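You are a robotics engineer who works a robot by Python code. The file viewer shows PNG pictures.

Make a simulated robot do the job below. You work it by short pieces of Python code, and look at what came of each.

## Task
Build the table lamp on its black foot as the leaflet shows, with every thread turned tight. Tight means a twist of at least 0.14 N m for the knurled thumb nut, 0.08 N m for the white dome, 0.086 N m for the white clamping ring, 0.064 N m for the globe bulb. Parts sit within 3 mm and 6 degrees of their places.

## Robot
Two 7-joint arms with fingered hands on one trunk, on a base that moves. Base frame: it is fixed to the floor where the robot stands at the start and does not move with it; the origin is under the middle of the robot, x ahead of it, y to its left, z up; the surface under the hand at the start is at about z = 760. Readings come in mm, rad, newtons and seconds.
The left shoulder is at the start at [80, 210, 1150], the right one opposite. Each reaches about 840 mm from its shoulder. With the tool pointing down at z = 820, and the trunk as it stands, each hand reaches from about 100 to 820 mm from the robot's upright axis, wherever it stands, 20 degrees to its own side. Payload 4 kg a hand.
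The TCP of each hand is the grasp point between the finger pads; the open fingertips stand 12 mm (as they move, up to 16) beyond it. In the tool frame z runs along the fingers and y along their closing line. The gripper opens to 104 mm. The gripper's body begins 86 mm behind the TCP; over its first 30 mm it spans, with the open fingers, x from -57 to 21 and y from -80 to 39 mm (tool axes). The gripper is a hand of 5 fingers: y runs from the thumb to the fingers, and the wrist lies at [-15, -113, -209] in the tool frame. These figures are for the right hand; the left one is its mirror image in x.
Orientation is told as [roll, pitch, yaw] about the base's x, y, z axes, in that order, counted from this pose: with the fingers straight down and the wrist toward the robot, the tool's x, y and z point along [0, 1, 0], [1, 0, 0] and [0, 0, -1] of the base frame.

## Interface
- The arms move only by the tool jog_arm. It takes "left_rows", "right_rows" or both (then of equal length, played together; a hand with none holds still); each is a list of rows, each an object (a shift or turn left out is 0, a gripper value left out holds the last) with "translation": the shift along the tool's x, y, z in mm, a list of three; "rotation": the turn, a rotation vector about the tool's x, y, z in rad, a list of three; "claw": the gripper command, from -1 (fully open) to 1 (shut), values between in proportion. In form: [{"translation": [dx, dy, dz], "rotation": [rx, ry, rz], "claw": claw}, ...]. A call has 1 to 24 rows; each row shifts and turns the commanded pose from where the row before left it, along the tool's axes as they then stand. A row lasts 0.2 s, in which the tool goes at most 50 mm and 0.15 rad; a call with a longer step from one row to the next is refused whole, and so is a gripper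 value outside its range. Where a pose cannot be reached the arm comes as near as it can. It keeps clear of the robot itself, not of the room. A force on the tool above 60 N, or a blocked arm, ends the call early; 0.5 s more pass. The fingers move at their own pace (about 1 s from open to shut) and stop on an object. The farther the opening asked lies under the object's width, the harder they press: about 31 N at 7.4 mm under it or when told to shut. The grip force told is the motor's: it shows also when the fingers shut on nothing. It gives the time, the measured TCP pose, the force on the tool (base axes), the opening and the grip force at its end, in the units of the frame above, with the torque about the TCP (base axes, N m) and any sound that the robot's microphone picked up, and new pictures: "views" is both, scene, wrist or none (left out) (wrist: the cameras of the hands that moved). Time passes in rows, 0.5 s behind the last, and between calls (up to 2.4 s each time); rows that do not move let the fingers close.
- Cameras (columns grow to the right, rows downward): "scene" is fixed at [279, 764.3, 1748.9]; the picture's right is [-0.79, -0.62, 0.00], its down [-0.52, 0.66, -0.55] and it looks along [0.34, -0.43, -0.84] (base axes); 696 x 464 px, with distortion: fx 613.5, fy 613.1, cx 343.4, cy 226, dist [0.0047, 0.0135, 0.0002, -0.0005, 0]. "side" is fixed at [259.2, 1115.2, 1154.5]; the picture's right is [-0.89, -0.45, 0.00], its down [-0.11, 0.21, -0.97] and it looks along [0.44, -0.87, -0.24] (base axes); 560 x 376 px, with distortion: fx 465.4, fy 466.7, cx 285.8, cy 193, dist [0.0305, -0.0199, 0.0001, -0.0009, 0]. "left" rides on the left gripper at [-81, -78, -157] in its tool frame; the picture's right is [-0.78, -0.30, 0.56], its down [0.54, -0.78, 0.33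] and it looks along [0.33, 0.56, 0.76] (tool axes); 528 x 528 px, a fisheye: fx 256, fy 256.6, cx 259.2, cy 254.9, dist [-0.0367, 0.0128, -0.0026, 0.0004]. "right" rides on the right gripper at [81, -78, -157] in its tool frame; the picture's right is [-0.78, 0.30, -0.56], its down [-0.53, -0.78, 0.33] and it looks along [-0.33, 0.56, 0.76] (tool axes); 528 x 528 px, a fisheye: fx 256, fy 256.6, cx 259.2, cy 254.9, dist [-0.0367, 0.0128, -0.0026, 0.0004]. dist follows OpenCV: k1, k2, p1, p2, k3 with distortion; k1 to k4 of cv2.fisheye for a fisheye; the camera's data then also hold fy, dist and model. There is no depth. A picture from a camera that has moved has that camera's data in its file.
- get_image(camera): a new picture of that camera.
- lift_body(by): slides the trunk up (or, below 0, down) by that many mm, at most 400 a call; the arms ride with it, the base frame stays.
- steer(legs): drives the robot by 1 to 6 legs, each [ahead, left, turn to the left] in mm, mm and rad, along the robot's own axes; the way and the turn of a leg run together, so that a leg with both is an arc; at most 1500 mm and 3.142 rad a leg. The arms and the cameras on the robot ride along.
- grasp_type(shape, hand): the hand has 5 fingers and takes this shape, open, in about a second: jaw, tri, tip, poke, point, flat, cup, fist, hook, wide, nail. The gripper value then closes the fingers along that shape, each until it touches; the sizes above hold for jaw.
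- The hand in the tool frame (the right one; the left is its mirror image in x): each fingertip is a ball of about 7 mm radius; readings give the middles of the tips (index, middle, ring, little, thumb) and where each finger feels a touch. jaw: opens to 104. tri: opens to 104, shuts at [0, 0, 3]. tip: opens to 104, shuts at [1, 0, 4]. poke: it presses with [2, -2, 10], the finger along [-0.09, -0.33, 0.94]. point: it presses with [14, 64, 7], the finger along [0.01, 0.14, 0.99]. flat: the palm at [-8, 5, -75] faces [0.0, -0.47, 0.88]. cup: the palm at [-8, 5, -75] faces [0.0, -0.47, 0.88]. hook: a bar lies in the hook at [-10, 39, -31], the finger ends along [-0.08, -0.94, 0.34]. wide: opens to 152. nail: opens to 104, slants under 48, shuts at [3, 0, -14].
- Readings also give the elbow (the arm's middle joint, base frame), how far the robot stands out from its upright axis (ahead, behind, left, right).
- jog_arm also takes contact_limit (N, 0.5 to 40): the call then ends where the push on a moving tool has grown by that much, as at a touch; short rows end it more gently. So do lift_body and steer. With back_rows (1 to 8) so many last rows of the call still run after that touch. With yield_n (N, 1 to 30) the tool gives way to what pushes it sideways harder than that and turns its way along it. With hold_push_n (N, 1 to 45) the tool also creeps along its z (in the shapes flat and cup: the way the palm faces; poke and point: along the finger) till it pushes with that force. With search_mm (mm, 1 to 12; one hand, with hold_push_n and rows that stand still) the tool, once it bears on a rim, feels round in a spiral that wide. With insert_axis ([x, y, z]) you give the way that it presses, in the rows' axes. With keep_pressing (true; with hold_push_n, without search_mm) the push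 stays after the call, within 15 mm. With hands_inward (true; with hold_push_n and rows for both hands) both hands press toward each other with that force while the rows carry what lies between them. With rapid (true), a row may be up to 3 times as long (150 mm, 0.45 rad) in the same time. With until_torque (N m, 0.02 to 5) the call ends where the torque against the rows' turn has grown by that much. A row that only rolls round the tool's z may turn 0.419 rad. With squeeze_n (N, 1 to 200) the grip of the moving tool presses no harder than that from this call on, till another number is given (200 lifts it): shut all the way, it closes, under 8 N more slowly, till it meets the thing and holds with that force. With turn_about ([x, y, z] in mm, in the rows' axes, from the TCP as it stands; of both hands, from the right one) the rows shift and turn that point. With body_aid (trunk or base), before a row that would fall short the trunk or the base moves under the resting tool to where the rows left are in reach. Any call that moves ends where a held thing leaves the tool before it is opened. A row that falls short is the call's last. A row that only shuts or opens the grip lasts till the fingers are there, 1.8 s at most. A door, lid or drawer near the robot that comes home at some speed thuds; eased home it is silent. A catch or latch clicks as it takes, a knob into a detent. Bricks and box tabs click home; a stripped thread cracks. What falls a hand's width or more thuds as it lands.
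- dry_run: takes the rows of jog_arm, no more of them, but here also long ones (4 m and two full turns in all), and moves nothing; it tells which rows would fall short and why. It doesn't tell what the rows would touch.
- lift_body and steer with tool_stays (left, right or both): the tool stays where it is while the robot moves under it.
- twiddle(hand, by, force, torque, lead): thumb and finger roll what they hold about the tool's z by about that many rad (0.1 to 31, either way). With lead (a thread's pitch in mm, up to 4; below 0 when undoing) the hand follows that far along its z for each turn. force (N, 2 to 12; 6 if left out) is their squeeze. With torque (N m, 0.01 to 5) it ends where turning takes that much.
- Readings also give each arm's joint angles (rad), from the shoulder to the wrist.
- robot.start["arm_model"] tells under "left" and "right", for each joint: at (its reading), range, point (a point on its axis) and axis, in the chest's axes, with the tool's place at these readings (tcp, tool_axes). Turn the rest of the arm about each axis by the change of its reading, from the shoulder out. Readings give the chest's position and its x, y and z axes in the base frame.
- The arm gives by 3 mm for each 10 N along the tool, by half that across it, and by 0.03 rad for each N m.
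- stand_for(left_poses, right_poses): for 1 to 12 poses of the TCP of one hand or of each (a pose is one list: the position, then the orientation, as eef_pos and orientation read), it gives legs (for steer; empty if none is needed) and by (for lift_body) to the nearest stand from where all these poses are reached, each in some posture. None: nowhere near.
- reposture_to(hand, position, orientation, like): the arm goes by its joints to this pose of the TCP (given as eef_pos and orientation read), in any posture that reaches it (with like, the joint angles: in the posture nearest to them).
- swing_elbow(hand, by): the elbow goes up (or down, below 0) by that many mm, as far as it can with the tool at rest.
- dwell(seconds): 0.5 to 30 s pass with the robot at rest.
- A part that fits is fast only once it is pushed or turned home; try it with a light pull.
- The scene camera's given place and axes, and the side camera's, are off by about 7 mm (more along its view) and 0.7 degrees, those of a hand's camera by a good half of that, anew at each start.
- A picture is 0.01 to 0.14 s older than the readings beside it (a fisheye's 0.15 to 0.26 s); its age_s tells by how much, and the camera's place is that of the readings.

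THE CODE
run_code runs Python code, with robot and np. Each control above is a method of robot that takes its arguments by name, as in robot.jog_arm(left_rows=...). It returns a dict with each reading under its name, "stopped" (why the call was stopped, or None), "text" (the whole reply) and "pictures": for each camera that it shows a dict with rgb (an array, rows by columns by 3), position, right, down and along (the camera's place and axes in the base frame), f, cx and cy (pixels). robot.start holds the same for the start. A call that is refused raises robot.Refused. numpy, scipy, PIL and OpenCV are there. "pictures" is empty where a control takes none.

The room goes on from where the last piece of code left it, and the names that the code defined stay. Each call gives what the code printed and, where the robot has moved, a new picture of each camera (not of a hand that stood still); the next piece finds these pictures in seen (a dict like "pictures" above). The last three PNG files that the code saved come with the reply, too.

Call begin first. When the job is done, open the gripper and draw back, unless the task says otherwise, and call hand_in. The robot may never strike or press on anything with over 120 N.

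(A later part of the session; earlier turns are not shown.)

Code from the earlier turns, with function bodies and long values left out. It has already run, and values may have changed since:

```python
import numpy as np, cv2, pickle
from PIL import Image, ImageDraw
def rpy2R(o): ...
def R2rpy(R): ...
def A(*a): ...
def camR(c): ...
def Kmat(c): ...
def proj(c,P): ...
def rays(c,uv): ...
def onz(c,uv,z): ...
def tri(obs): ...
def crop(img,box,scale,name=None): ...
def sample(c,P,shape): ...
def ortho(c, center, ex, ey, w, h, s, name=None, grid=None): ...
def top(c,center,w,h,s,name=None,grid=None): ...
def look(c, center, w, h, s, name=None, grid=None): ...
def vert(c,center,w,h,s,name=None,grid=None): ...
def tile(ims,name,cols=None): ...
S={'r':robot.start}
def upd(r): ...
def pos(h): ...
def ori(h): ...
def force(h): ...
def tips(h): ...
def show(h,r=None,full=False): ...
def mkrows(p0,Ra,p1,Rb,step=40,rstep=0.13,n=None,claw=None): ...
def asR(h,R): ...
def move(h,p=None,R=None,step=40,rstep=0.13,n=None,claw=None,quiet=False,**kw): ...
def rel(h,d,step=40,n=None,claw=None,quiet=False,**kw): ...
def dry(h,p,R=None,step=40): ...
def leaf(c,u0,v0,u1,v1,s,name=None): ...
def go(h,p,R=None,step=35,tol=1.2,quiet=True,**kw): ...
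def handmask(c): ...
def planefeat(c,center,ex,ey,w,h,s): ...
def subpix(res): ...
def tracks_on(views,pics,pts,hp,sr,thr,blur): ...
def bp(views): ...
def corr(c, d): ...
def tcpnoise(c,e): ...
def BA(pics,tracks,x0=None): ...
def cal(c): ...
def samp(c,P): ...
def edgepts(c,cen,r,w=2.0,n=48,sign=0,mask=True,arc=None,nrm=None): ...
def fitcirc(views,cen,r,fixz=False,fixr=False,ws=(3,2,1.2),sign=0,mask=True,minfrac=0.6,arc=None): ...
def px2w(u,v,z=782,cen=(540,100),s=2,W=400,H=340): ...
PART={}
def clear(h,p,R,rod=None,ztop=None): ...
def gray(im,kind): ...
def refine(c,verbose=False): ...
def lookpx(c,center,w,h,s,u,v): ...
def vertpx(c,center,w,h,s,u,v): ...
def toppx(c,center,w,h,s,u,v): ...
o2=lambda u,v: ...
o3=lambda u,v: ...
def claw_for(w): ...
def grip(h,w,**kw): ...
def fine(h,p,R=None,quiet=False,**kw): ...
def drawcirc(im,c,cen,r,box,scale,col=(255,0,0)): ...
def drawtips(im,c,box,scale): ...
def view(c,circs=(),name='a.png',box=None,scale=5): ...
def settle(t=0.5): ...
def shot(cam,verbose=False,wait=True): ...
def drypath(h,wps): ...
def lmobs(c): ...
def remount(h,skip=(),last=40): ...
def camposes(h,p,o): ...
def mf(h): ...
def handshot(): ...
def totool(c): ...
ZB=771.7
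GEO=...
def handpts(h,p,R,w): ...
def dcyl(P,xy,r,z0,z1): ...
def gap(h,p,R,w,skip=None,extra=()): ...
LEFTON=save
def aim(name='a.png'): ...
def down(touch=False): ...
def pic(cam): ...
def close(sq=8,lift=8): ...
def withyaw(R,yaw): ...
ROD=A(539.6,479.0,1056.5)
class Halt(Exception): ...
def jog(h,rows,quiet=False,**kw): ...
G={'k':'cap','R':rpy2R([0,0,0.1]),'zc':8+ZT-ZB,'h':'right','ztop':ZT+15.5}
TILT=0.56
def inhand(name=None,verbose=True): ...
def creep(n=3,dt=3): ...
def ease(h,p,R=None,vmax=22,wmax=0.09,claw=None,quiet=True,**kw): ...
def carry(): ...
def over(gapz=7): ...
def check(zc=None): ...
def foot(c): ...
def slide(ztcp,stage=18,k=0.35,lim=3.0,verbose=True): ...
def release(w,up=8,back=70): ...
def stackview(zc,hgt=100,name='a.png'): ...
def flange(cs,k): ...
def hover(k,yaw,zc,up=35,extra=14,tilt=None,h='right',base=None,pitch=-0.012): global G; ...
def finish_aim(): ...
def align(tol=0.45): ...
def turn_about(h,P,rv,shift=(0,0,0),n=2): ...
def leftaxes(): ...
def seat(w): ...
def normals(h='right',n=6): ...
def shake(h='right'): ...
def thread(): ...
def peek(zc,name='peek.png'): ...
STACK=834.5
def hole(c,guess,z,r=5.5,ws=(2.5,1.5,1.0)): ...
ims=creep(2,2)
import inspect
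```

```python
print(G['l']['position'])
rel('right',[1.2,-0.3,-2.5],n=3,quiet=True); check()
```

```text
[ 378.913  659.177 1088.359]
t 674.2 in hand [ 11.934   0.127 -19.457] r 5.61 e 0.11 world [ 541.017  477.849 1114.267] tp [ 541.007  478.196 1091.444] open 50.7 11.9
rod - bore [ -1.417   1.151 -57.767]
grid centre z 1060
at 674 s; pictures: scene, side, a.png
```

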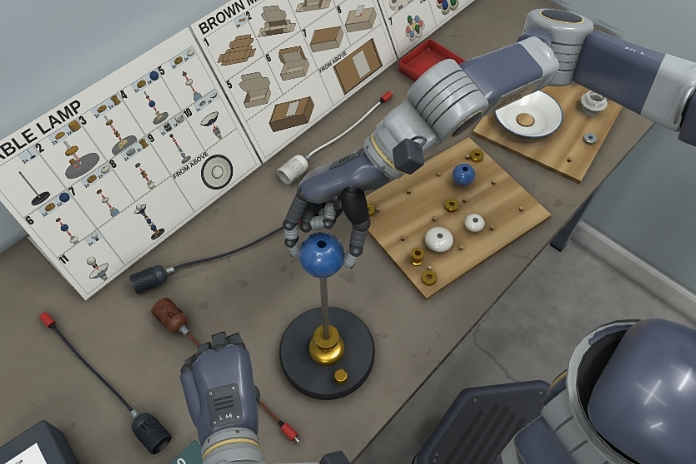

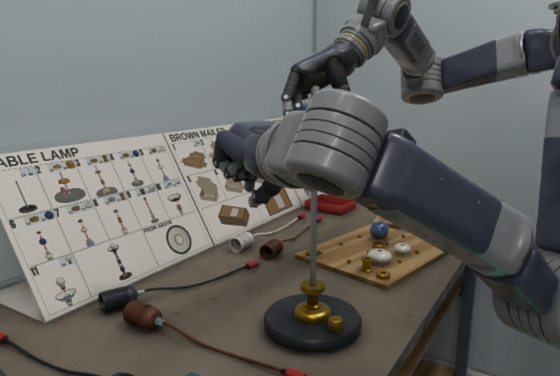

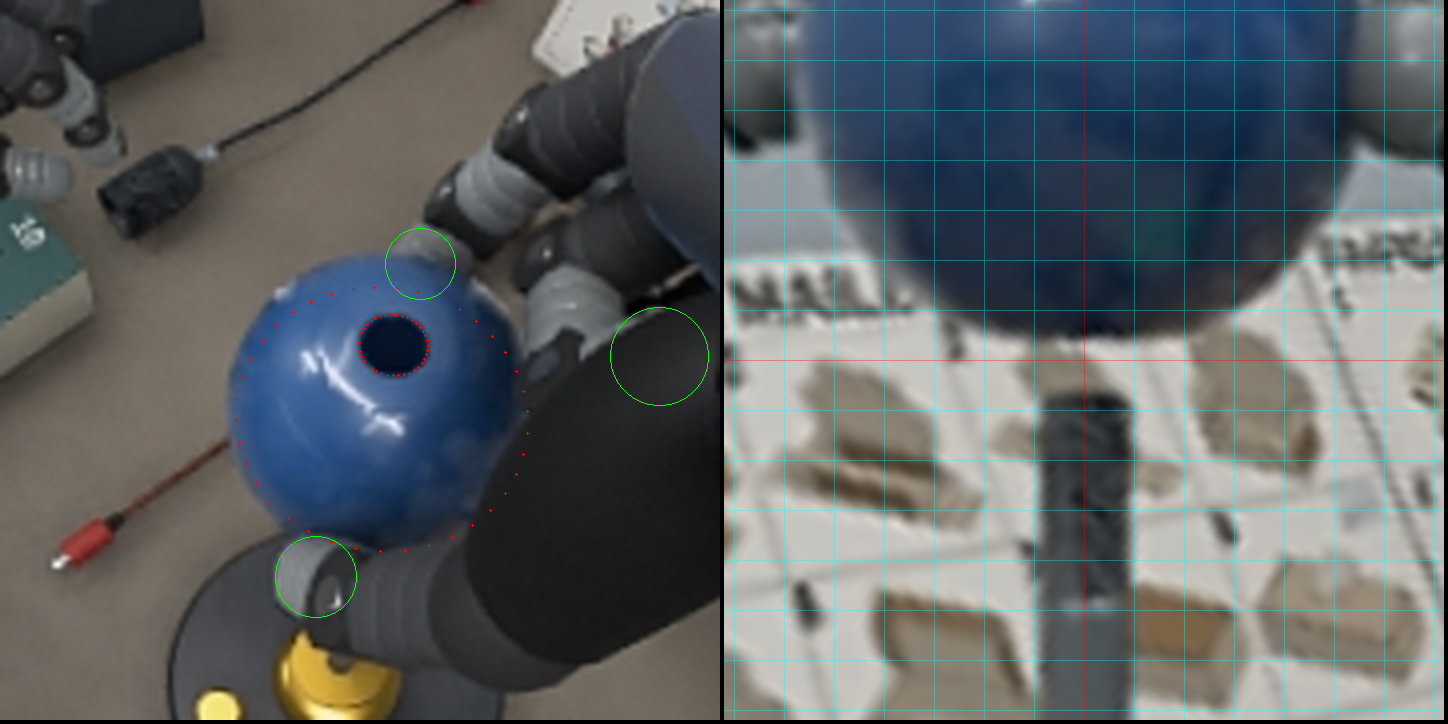

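```python
rel('right',[-0.6,0.2,-1.0],n=2,quiet=True); check(); went=thread(); peek(1060)
```

```text
t 675.2 in hand [ 11.941   0.105 -19.453] r 5.61 e 0.1 world [ 540.307  477.474 1113.225] tp [ 540.332  477.834 1090.402] open 50.6 12.1
rod - bore [ -0.707   1.526 -56.725]
grid centre z 1060
in by 13.8 [-0.08  0.06 -0.98]
tp [ 539.941  477.89  1071.374] F [-0.01, -0.18, -0.87] [[-0.6, 28.2, 2.5], None, None, None, [-0.5, -29.1, 1.8]] 50.1
at 681 s; pictures: scene, right, side, a.png, peek.png
```

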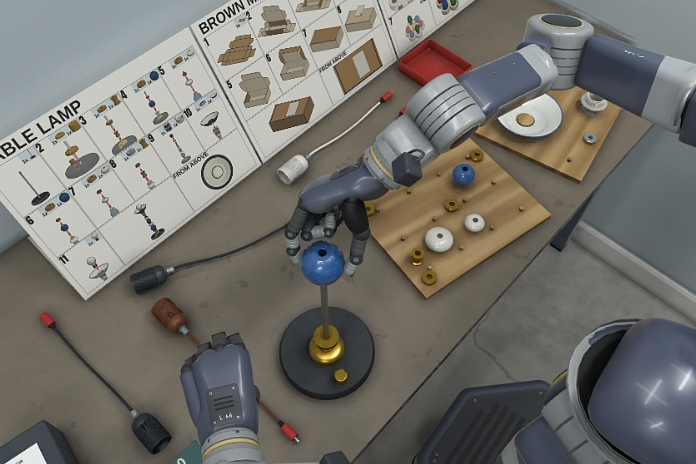

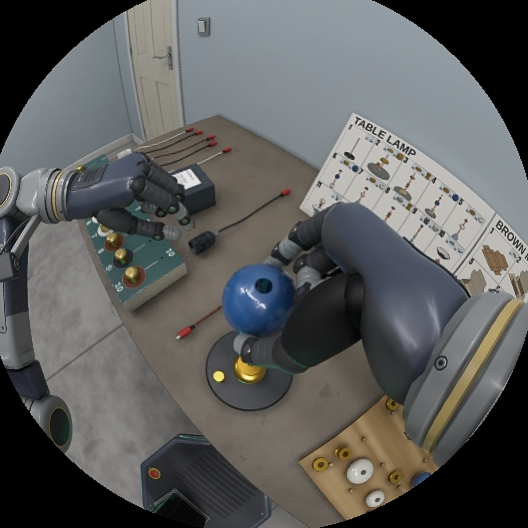

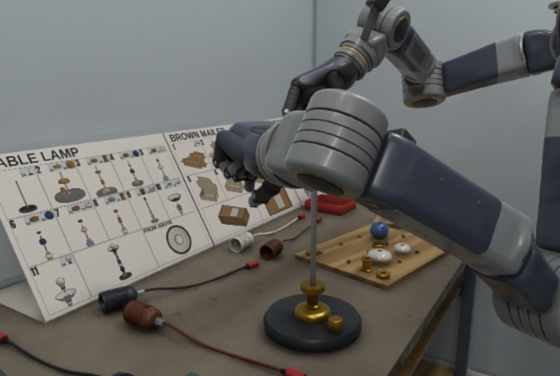

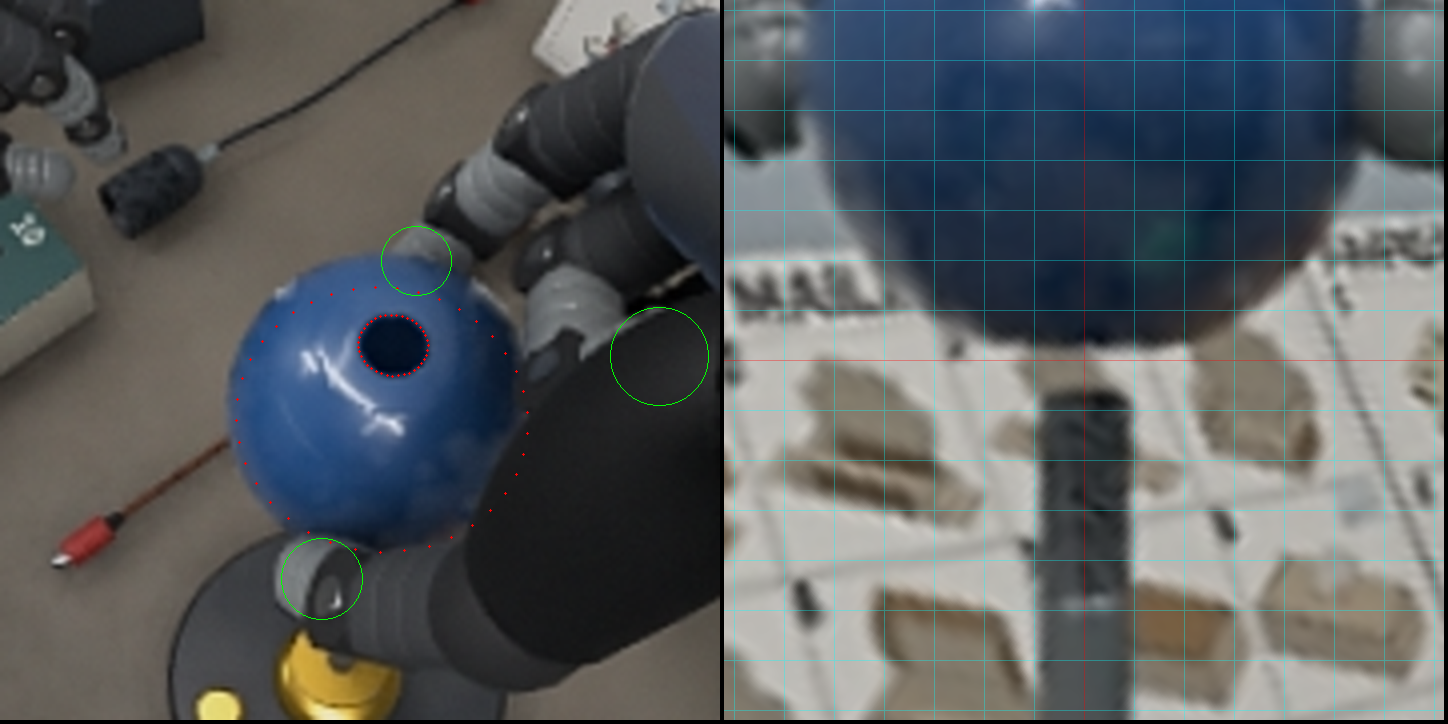

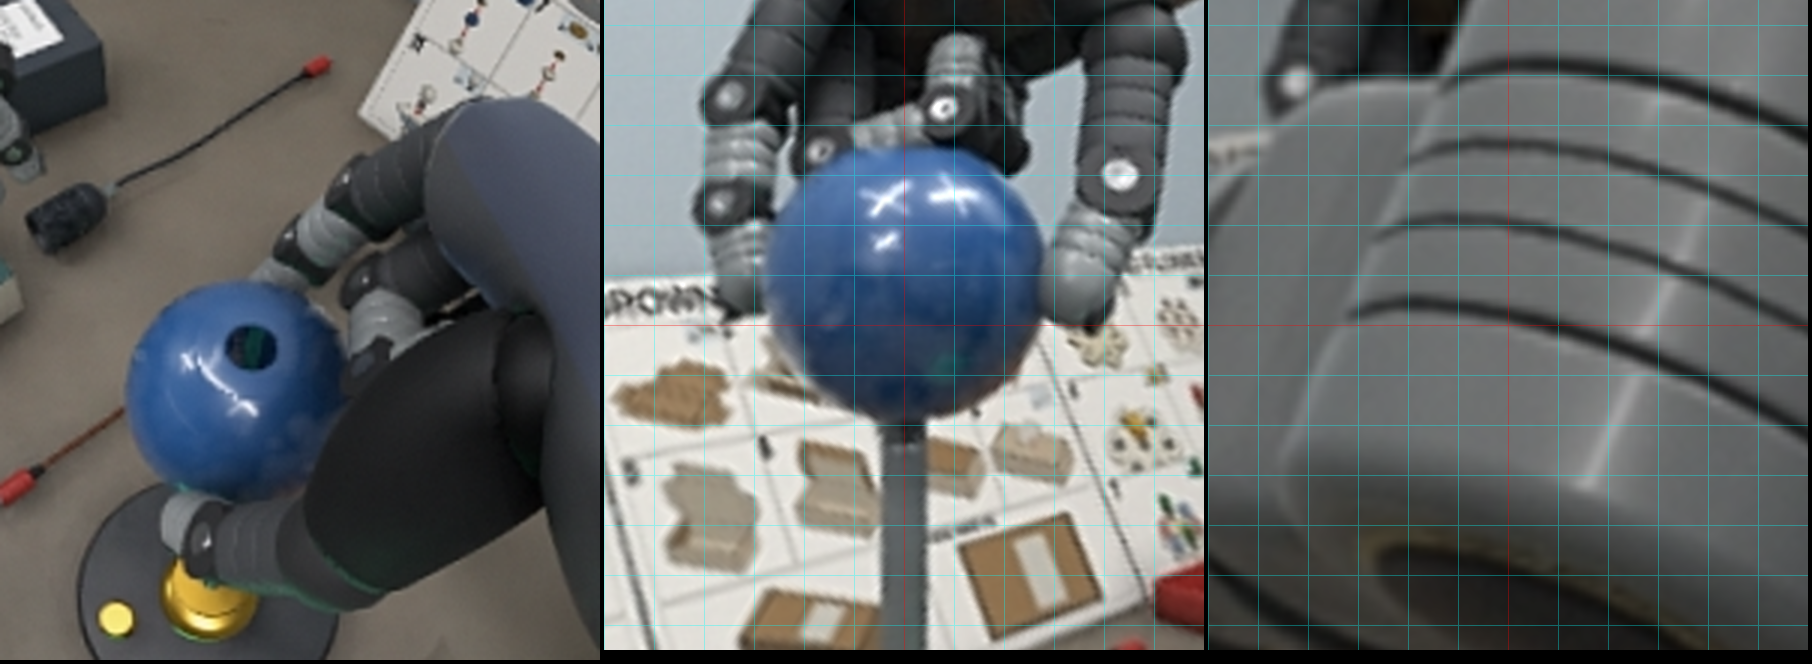

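```python
def slide2(ztcp,stage=22,lim=3.0,verbose=True,off=(0,0)):
    h='right'; nst=0; f=mf(h)
    for it in range(40):
        c=shot(h); tp=c['tp']; dz=max(-stage,ztcp-tp[2])
        if dz>-1.0: break
        err=ROD[:2]+A(*off)-(tp+c['tR']@G['cl'])[:2]
        fl=np.where(np.abs(f[:2])>0.35,f[:2],0); corr_=np.clip(0.5*err+0.3*fl,-1.0,1.0)
        R=ori(h); n=max(2,int(np.ceil(-dz/4.5)))
        rows=[{'translation':(R.T@A(corr_[0],corr_[1],0)).tolist()}]+mkrows(np.zeros(3),R,A(0,0,dz),R,n=n)
        r=upd(robot.jog_arm(right_rows=rows,contact_limit=lim))
        if 'left the tool' in str(r['stopped']) or any('out of reach' in q for q in r): show(h); raise Halt('slide')
        f=mf(h); nst=nst+1 if r['stopped'] else 0
        if verbose: print(tp,'err',err,'->',pos(h)[2],f,'stop' if r['stopped'] else '',r.get('heard',''),S['r']['right_opening'],S['r']['right_gripper_force'])
        if f[2]>2.5: print('resisting'); break
        if np.linalg.norm(f[:2])>5: print('side force'); break
        if nst>=2: print('stopped twice'); break
    return f
G['cl']=G['hl']+G['R'].T@A(0,0,-(G['ztop']-ZB-G['zc'])); print(G['cl'])
slide2(1000); peek(1000)
```

```text
[-1.45  -0.555  3.071]
[ 539.908  477.975 1071.389] err [0.335 0.875] -> 1049.3 [ 0.52  0.68 -1.32]   50.2 12.0
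[ 539.431  479.005 1049.274] err [ 0.812 -0.155] -> 1025.5 [ 0.69  0.74 -0.43]   50.2 11.9
[ 539.761  478.226 1026.642] err [0.48  0.624] -> 1004.4 [ 0.22  1.06 -1.11]   50.1 11.6
[ 540.368  478.558 1004.101] err [-0.128  0.293] -> 1001.3 [-1.78  1.55  0.27]   49.8 12.4
tp [ 540.778  478.865 1000.652] F [-1.99, 1.13, -0.04] [[-0.7, 27.8, 3.5], None, None, None, [-0.4, -30.6, 1.4]] 49.8
at 693 s; pictures: scene, right, side, peek.png
```

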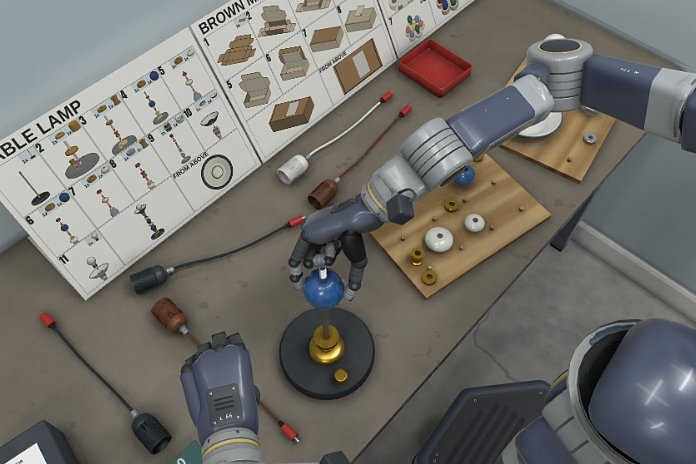

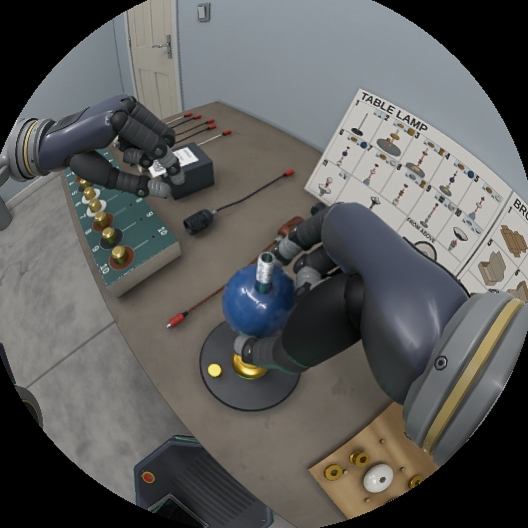

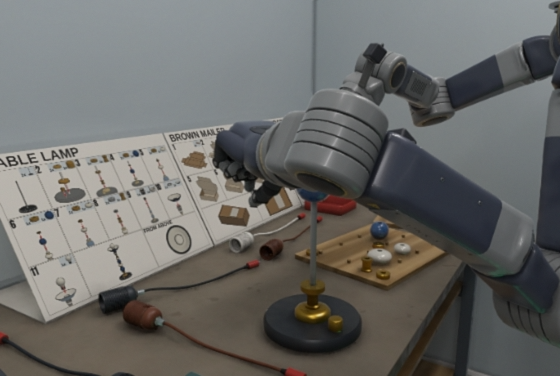

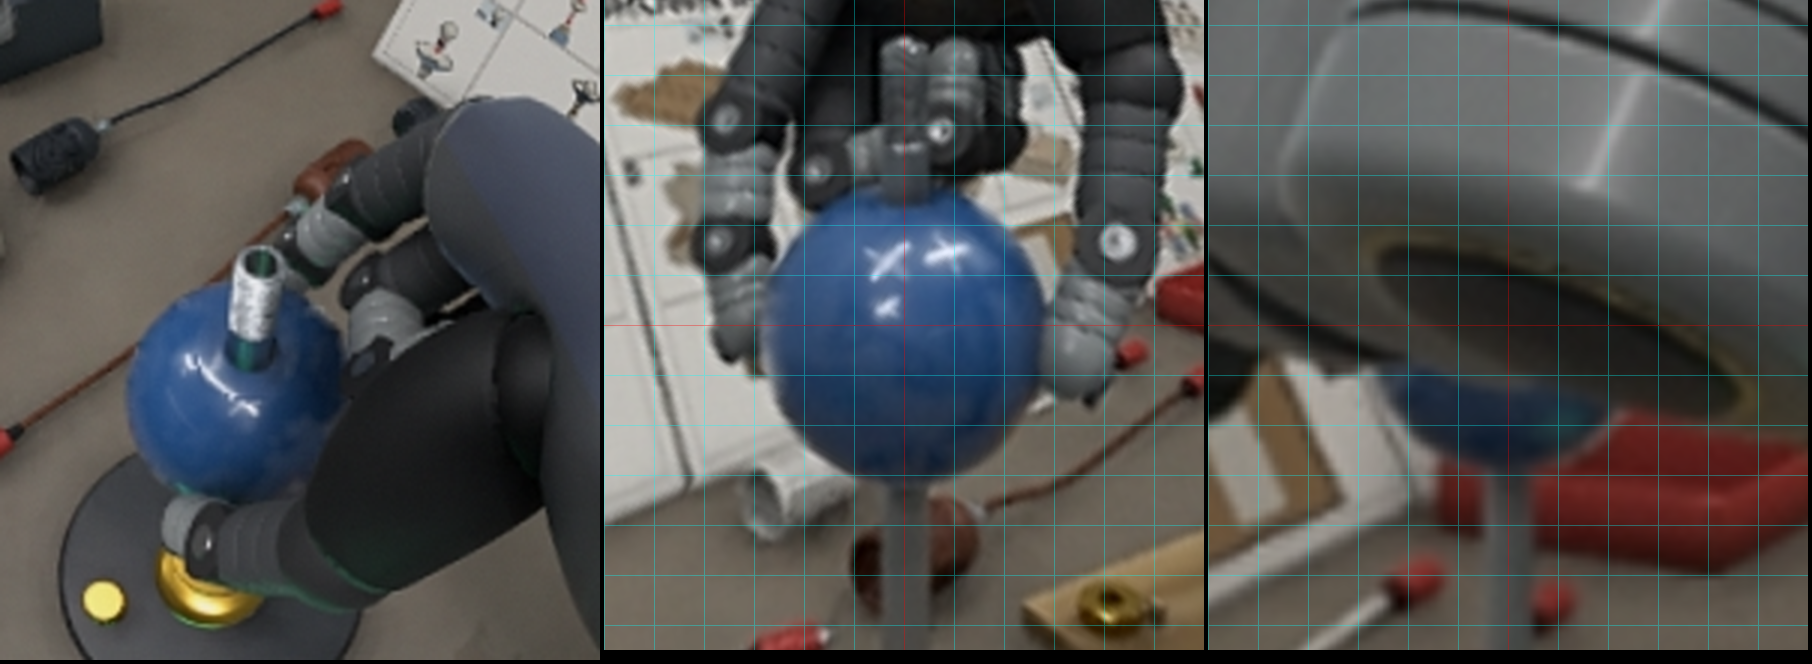

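```python
def seat2(w,off=(0,0)):
    zt=STACK+G['hh']-(G['c']['tR']@G['hl'])[2]
    f=slide2(zt+4,off=off); c=shot('right')
    if c['tp'][2]>zt+7: print('not down',c['tp'],zt); peek(round((c['tp'][2])/10)*10); return False
    r=rel('right',[0,0,-(c['tp'][2]-zt)-2],step=0.7,contact_limit=2,quiet=True); c=shot('right'); print('seat',zt,c['tp'],mf('right'))
    release(w); stackview(round((STACK+G['hh']/2)/10)*10); return True
ok=seat2(72,off=(-0.5,0.5))
```

```text
[ 540.787  478.873 1000.649] err [-1.041  0.478] -> 978.4 [ 0.41  1.22 -0.07]   50.4 11.8
[538.987 478.83  979.085] err [0.755 0.52 ] -> 956.5 [-1.37  0.98 -1.12]   50.0 12.0
[539.973 479.212 955.962] err [-0.232  0.137] -> 934.7 [ 0.15  0.04 -1.2 ]   49.8 11.3
[538.518 479.548 934.505] err [ 1.224 -0.199] -> 913.7 [-0.73  1.69 -0.45]   49.8 11.3
[539.345 478.777 913.901] err [0.395 0.571] -> 892.1 [-0.16  1.69 -0.12]   49.7 11.5
[539.257 479.544 890.58 ] err [ 0.479 -0.195] -> 868.1 [ 0.43 -0.11 -1.14]   49.4 12.7
seat 863.6770055084137 [538.653 480.321 862.469] [ 0.22  0.3  -1.  ]
right t 715.8 pos [539.0, 480.1, 863.5] rpy [0.563, -0.012, 0.451] F [0.7, -2.4, 2.8] T [-0.02, -0.03, 0.02] open 72.1 grip 0.1 stop None
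    {'left_mean force': [-0.03, -0.08, -0.13], 'right_mean force': [0.19, -0.38, -0.39], 'right_touch': [None, [-7.1, 0.5, -25.0], None, None, None], "right joints allow a turn about the tool's z of": [2.269, -0.349]}
at 721 s; pictures: scene, right, side, a.png
```

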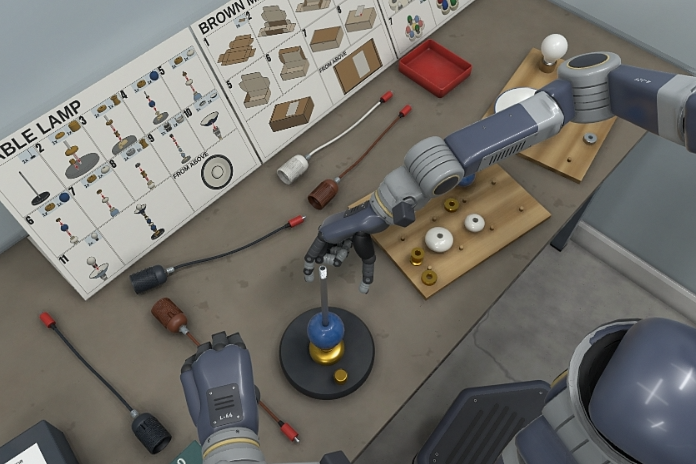

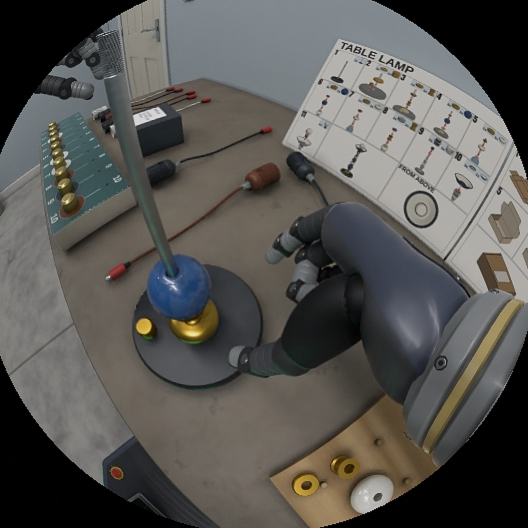

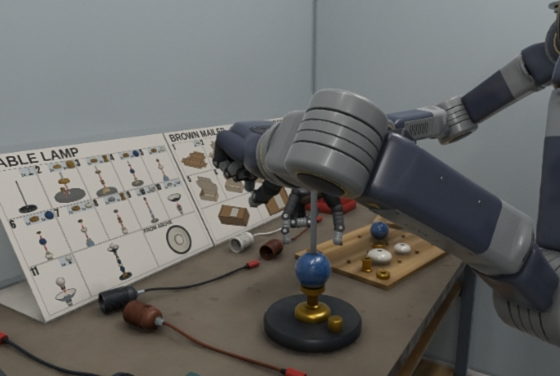

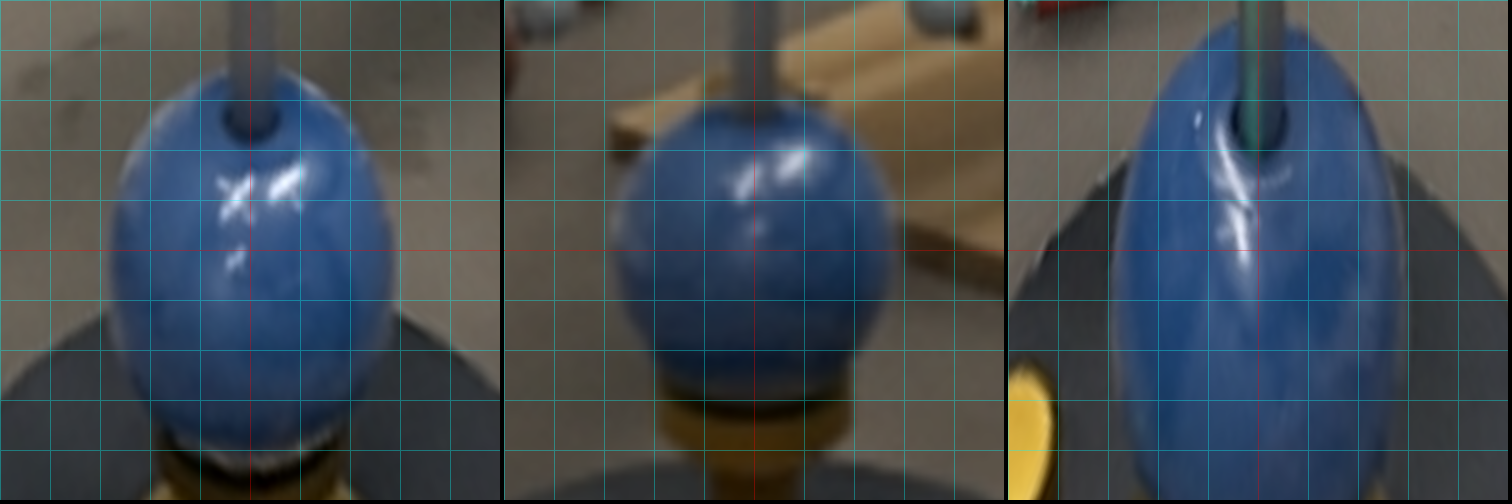

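```python
STACK=886.5
print(PART,GEO)
for k in ['dC','dA','dB','dD']:
    print(k,[(y,gap('right',A(*PART[k][:2],783),rpy2R([0,-0.012,y]),38,k)) for y in (-0.4,0,0.45,0.9,1.3)])
print('on spool',[(y,gap('right',A(*PART['sp1'][:2],805.5),rpy2R([TILT,-0.012,y]),40,'sp1')) for y in (-0.4,0,0.45,0.9,1.3)])
print('on spool v',[(y,gap('right',A(*PART['sp1'][:2],809),rpy2R([0,-0.012,y]),40,'sp1')) for y in (-0.4,0,0.45,0.9,1.3)])
print(pos('right'))
```

```text
{'dA': array([658.233, 213.062, 781.653,   5.383]), 'dB': array([539.079, 103.132, 781.654,   5.62 ]), 'dC': array([483.717, 261.065, 781.533,   5.537]), 'wide': array([589.171, 199.622, 783.782,   5.513]), 'bigB': array([622.63 , 127.041, 823.621,   5.42 ]), 'smB': array([556.794,  37.474, 811.221,   5.477]), 'bigW': array([512.996, 187.222, 797.754,   5.402]), 'smW': array([481.953, 113.109, 792.166,   5.446]), 'cap': array([655.371, 209.438, 787.096,   5.594]), 'sp1': array([523.585, 242.548, 798.263,   5.501]), 'sp2': array([610.7  ,  13.9  , 797.7  ,   5.285]), 'dD': array([566.655, -31.396, 783.554,   5.412]), 'knob': array([ 517.406, -304.484,  789.509,    9.542]), 'dome': array([ 509.676, -360.248,  788.627,   18.423]), 'sock': array([ 446.657, -301.641,  812.867,   17.895]), 'ring': array([ 441.416, -369.697,  787.547,   19.425])} {'cap': (28.3, 15.5, 'c'), 'sp1': (12.3, 26, 'c'), 'sp2': (12.3, 26, 'c'), 'wide': (20, 12, 'c'), 'bigB': (27, 52, 's'), 'smB': (21, 40, 's'), 'bigW': (25, 26, 'c'), 'smW': (18, 20, 'c'), 'dA': (13, 10, 'c'), 'dB': (13, 10, 'c'), 'dC': (13, 10, 'c'), 'dD': (13, 10, 'c')}
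dC [(-0.4, (np.float64(-7.4), 'sp1')), (0, (np.float64(2.1), 'sp1')), (0.45, (np.float64(9.8), 'sp1')), (0.9, (np.float64(14.0), 'peg2')), (1.3, (np.float64(5.7), 'peg2'))]
dA [(-0.4, (np.float64(13.2), 'peg0')), (0, (np.float64(4.7), 'peg0')), (0.45, (np.float64(-5.2), 'peg0')), (0.9, (np.float64(-5.5), 'peg0')), (1.3, (np.float64(3.1), 'peg0'))]
dB [(-0.4, (np.float64(2.8), 'smW')), (0, (np.float64(1.7), 'smW')), (0.45, (np.float64(5.6), 'peg6')), (0.9, (np.float64(-5.8), 'peg6')), (1.3, (np.float64(-4.7), 'peg6'))]
dD [(-0.4, (np.float64(16.7), 'peg10')), (0, (np.float64(9.7), 'peg10')), (0.45, (np.float64(1.6), 'peg10')), (0.9, (np.float64(-3.2), 'peg10')), (1.3, (np.float64(0.7), 'peg10'))]
on spool [(-0.4, (np.float64(13.4), 'dC')), (0, (np.float64(14.3), 'peg2')), (0.45, (np.float64(13.3), 'bigW')), (0.9, (np.float64(3.7), 'bigW')), (1.3, (np.float64(-1.1), 'bigW'))]
on spool v [(-0.4, (np.float64(16.5), 'dC')), (0, (np.float64(17.4), 'peg2')), (0.45, (np.float64(14.1), 'bigW')), (0.9, (np.float64(4.6), 'bigW')), (1.3, (np.float64(1.3), 'bigW'))]
[570.7 414.2 886.4]
at 721 s; pictures: none, as the robot has not moved
```

```python
c=hover('dC',0.6,8.0,up=35,extra=12,tilt=0.0)
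tile([Image.open('a.png'),vert(c,[PART['dC'][0],PART['dC'][1],777],50,50,14,grid=5)],'a.png')
```

```text
gap (np.float64(13.0), 'sp1')
right t 724.3 pos [483.3, 262.3, 818.9] rpy [-0.002, -0.013, 0.606] F [0.7, 0.5, -0.1] T [-0.02, -0.03, -0.02] open 37.1 grip 0.0 stop None
    {"right joints allow a turn about the tool's z of": [1.396, -0.873]}
elbow [365.4, -112.0, 1069.3] q [0.75, 1.023, -2.079, 1.955, 0.29, -0.979, 1.047]
refine n 80 table 4 e [ 0.449  0.051 -0.133  0.963 -0.48   0.319] sd [0.246 0.34  0.437]
hole [484.115 260.511 781.7     5.44 ] 0.2 vs [483.717 261.065 781.533] to go [  0.967  -1.48  -36.025] rot err [ 0.002  0.002 -0.006]
at 725 s; pictures: scene, right, side, a.png
```

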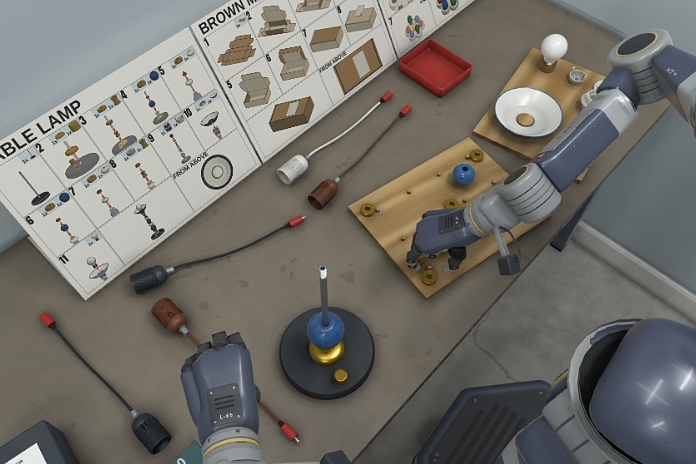

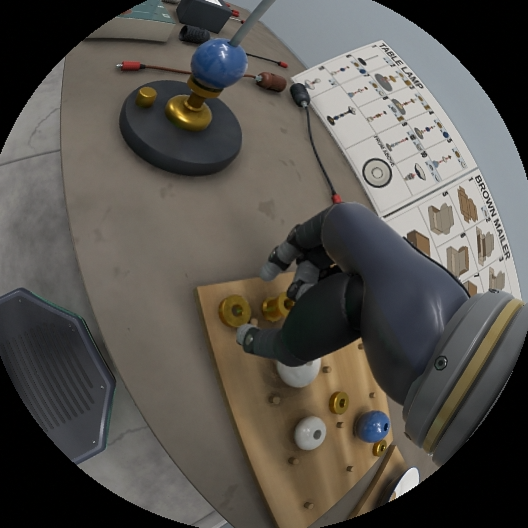

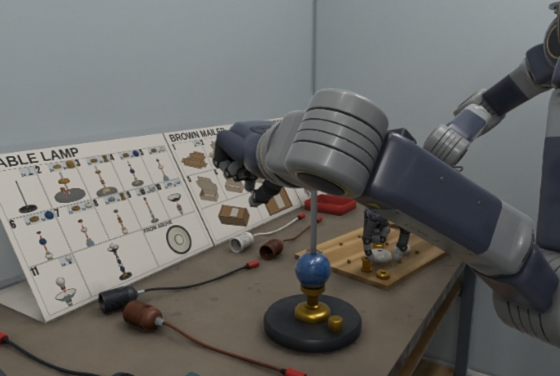

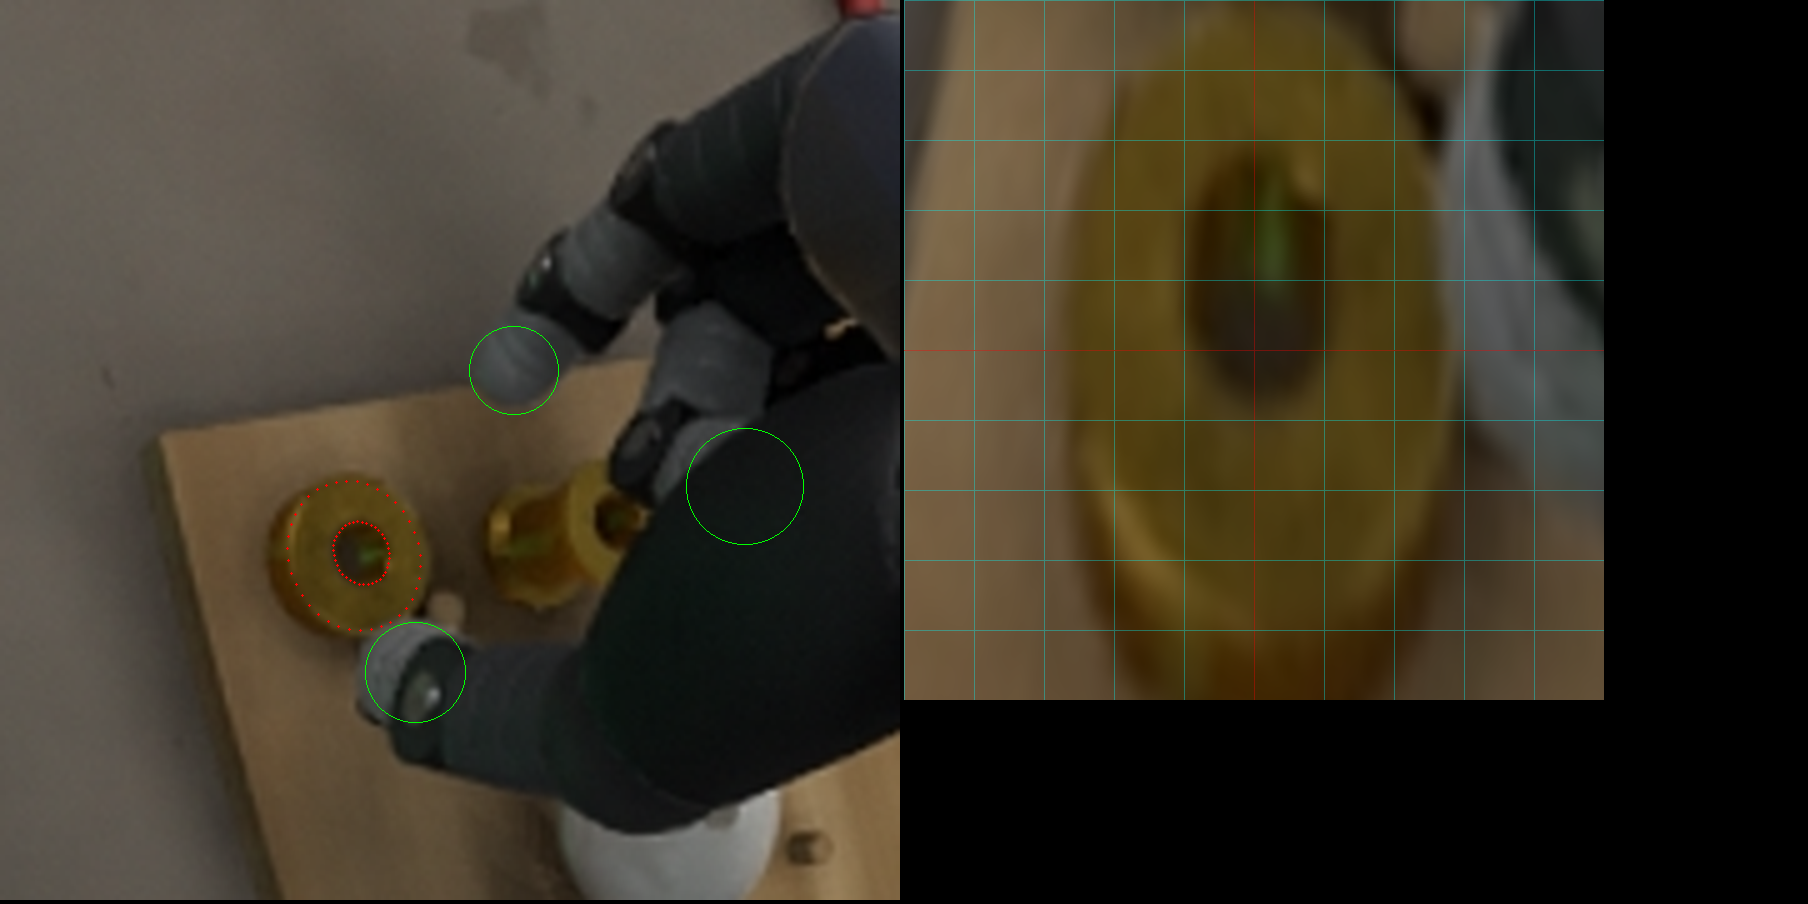

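```python
c=down(touch=True)
```

```text
refine n 84 table 4 e [-0.499 -0.194 -1.62   0.544 -1.009 -0.446] sd [0.245 0.222 0.344]
hole [484.073 260.37  781.7     5.399] 0.09 vs [483.717 261.065 781.533] to go [-0.462 -0.243 -3.467] rot err [ 0.002  0.002 -0.006]
right t 729.6 pos [483.7, 260.6, 783.7] rpy [-0.002, -0.012, 0.606] F [-0.3, 0.8, 2.0] T [-0.02, 0.04, -0.02] open 37.9 grip 0.0 stop stopped in row 7 (right hand): the force on the tool changed by as much as was asked; the commanded pose now lies on the row's line, as far along as the tool got
    {'right_touch': [None, None, None, None, [3.7, -30.9, 11.4]], "right joints allow a turn about the tool's z of": [1.571, -0.873], 'stopped in row 7 (right hand)': "the force on the tool changed by as much as was asked; the commanded pose now lies on the row's line, as far along as the tool got"}
touch [483.7 260.6 783.7] [-0.17  0.24  2.19]
refine n 86 table 5 e [ 0.171  1.308  0.613  2.583 -0.972 -0.037] sd [0.239 0.217 0.339]
hole [483.834 260.333 781.7     5.41 ] 0.12 vs [483.717 261.065 781.533] to go [-0.415 -0.293 -1.761] rot err [ 0.003  0.001 -0.006]
at 731 s; pictures: scene, right, side, a.png
```

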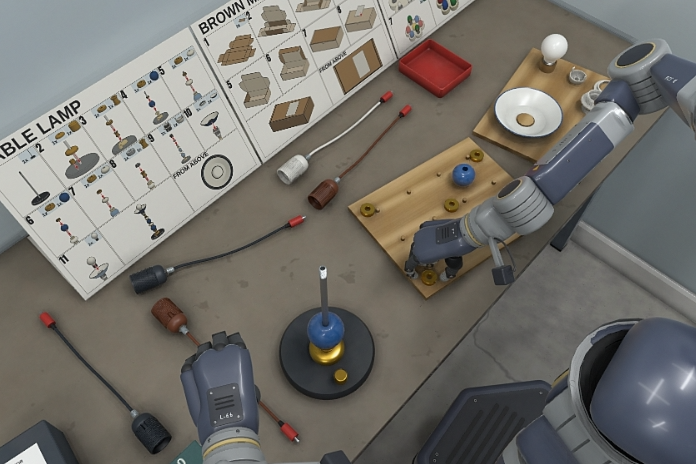

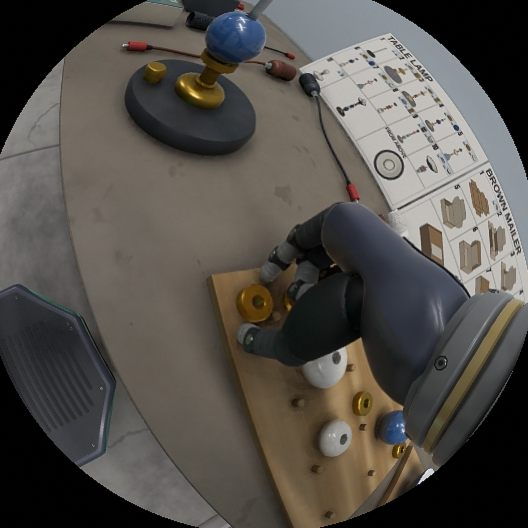

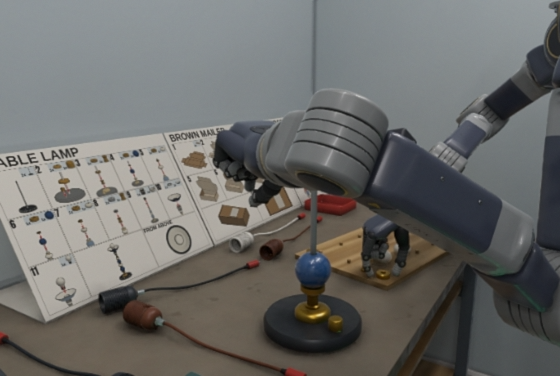

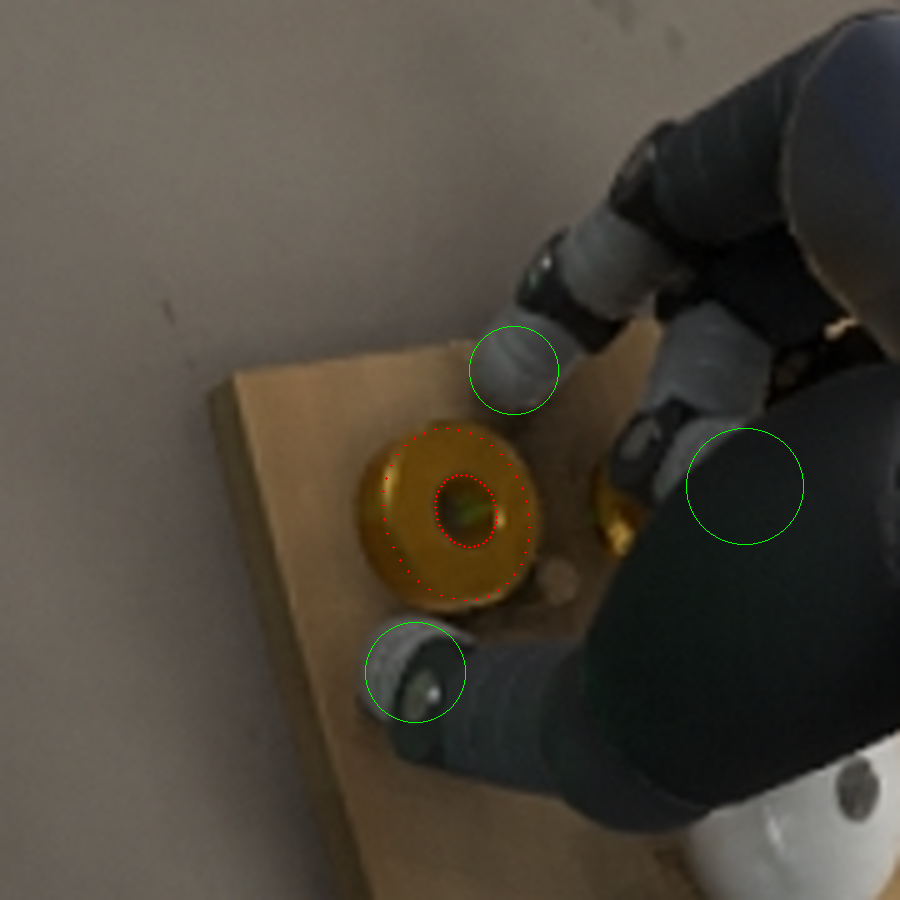

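```python
close(sq=6,lift=5); normals(n=3); ims=creep(2,2)
```

```text
right t 731.4 pos [483.7, 260.4, 783.2] rpy [-0.002, -0.013, 0.606] F [-0.5, -1.1, 1.5] T [-0.02, 0.03, 0.02] open 29.5 grip 0.1 stop None
    {'left_mean force': [0.08, -0.18, -0.05], 'right_mean force': [-0.13, -0.18, 0.65], 'right_touch': [None, None, None, None, [4.4, -26.0, 12.4]], "right joints allow a turn about the tool's z of": [1.571, -0.873]}
closed: hole local [ 0.054 -1.587  2.875] [483.235 259.847 781.7     5.312] [-0.1  -0.25  0.62] 6.1
lifted [484.1 261.2 788. ] [-0.07  0.04 -0.71] 23.4 6.4 [[0.4, 12.5, 3.9], None, None, None, [0.9, -15.9, 4.4]]
t 734.6 in hand [ 0.201 -1.399  2.877] r 5.84 e 0.18 world [482.787 260.076 785.751] tp [484.013 260.695 788.648] open 23.4 5.7
touch [[0.1, 12.0, 3.8], [0.7, -15.7, 4.2]] tips [[1.8, 16.2, 4.0], [0.1, -22.1, 3.6]] contact minus centre, height [ 0.15 -0.48]
    [0.04, 0.13, -0.27] [[0.3, 12.1, 4.1], None, None, None, [0.7, -16.8, 3.8]]
t 738.6 in hand [ 0.326 -0.9    2.884] r 5.88 e 0.12 world [483.14  260.454 785.737] tp [484.026 260.686 788.634] open 23.7 5.9
    [0.01, 0.17, -0.08] [[0.3, 12.4, 3.5], None, None, None, [1.1, -15.9, 4.3]]
t 741.1 in hand [ 0.329 -0.902  2.884] r 5.86 e 0.16 world [483.186 260.427 785.723] tp [484.076 260.658 788.62 ] open 23.7 5.3
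at 741 s; pictures: scene, right, side, a.png
```

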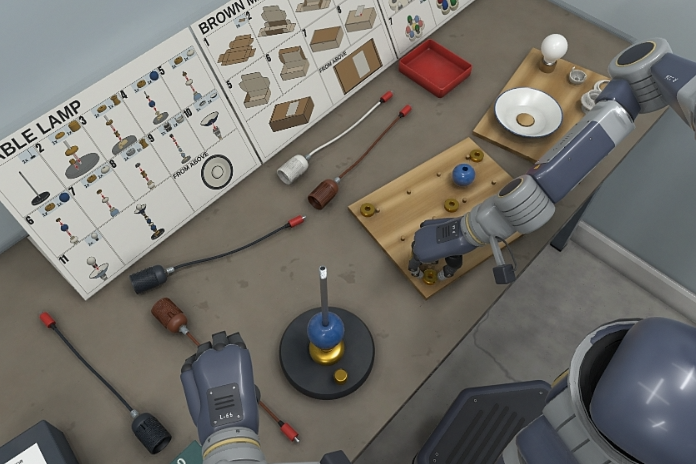

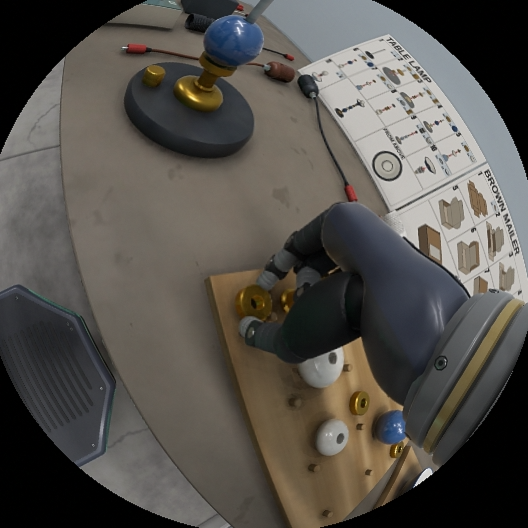

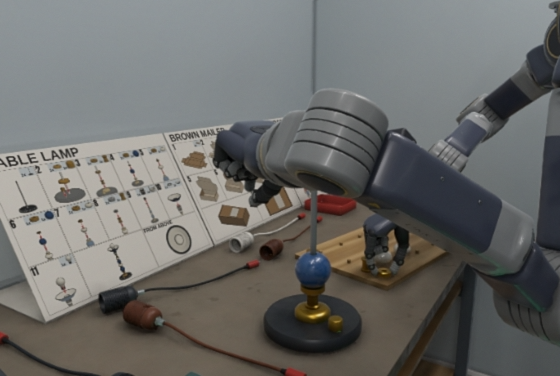

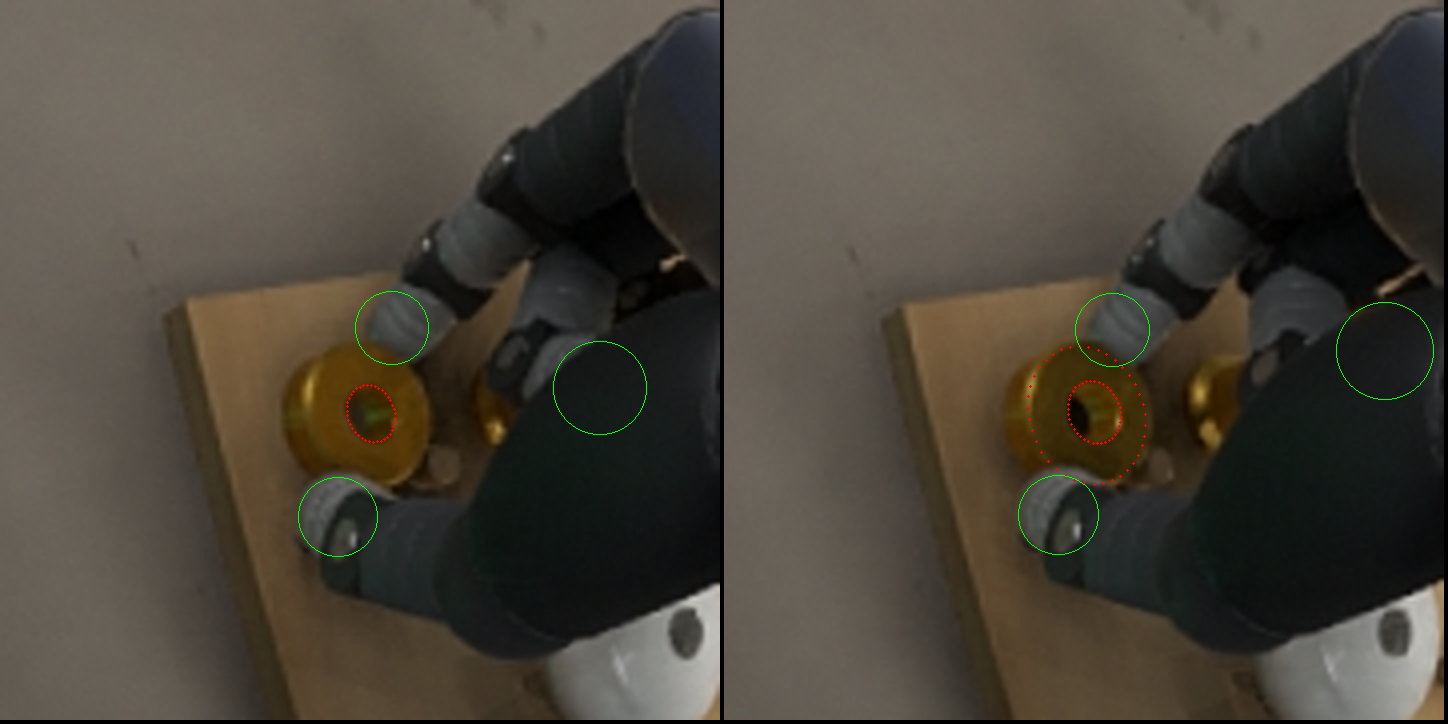

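```python
for k in ('dA','dB','dC','dD'): GEO[k]=(14,10,'c')
LEFTON.discard('dC')
ease('right',pos('right')+A(0,0,34),None,vmax=6); i1=inhand(); c=G['c']
l=shot('left',wait=False); s=shot('side',wait=False)
x,e=hole(c,PART['sp1'],797.7); print('spool',x,e)
p=G['hole']-A(0,0,5)
tile([i1,vert(l,p,50,50,10,grid=5),vert(s,p,50,50,10,grid=5)],'a.png')
```

```text
t 743.9 in hand [ 0.371 -0.935  2.883] r 5.96 e 0.17 world [482.861 260.438 819.646] tp [483.804 260.652 822.542] open 23.7 6.0
spool [524.056 242.426 797.7     5.57 ] 0.1540638276420525
at 744 s; pictures: scene, right, side
```

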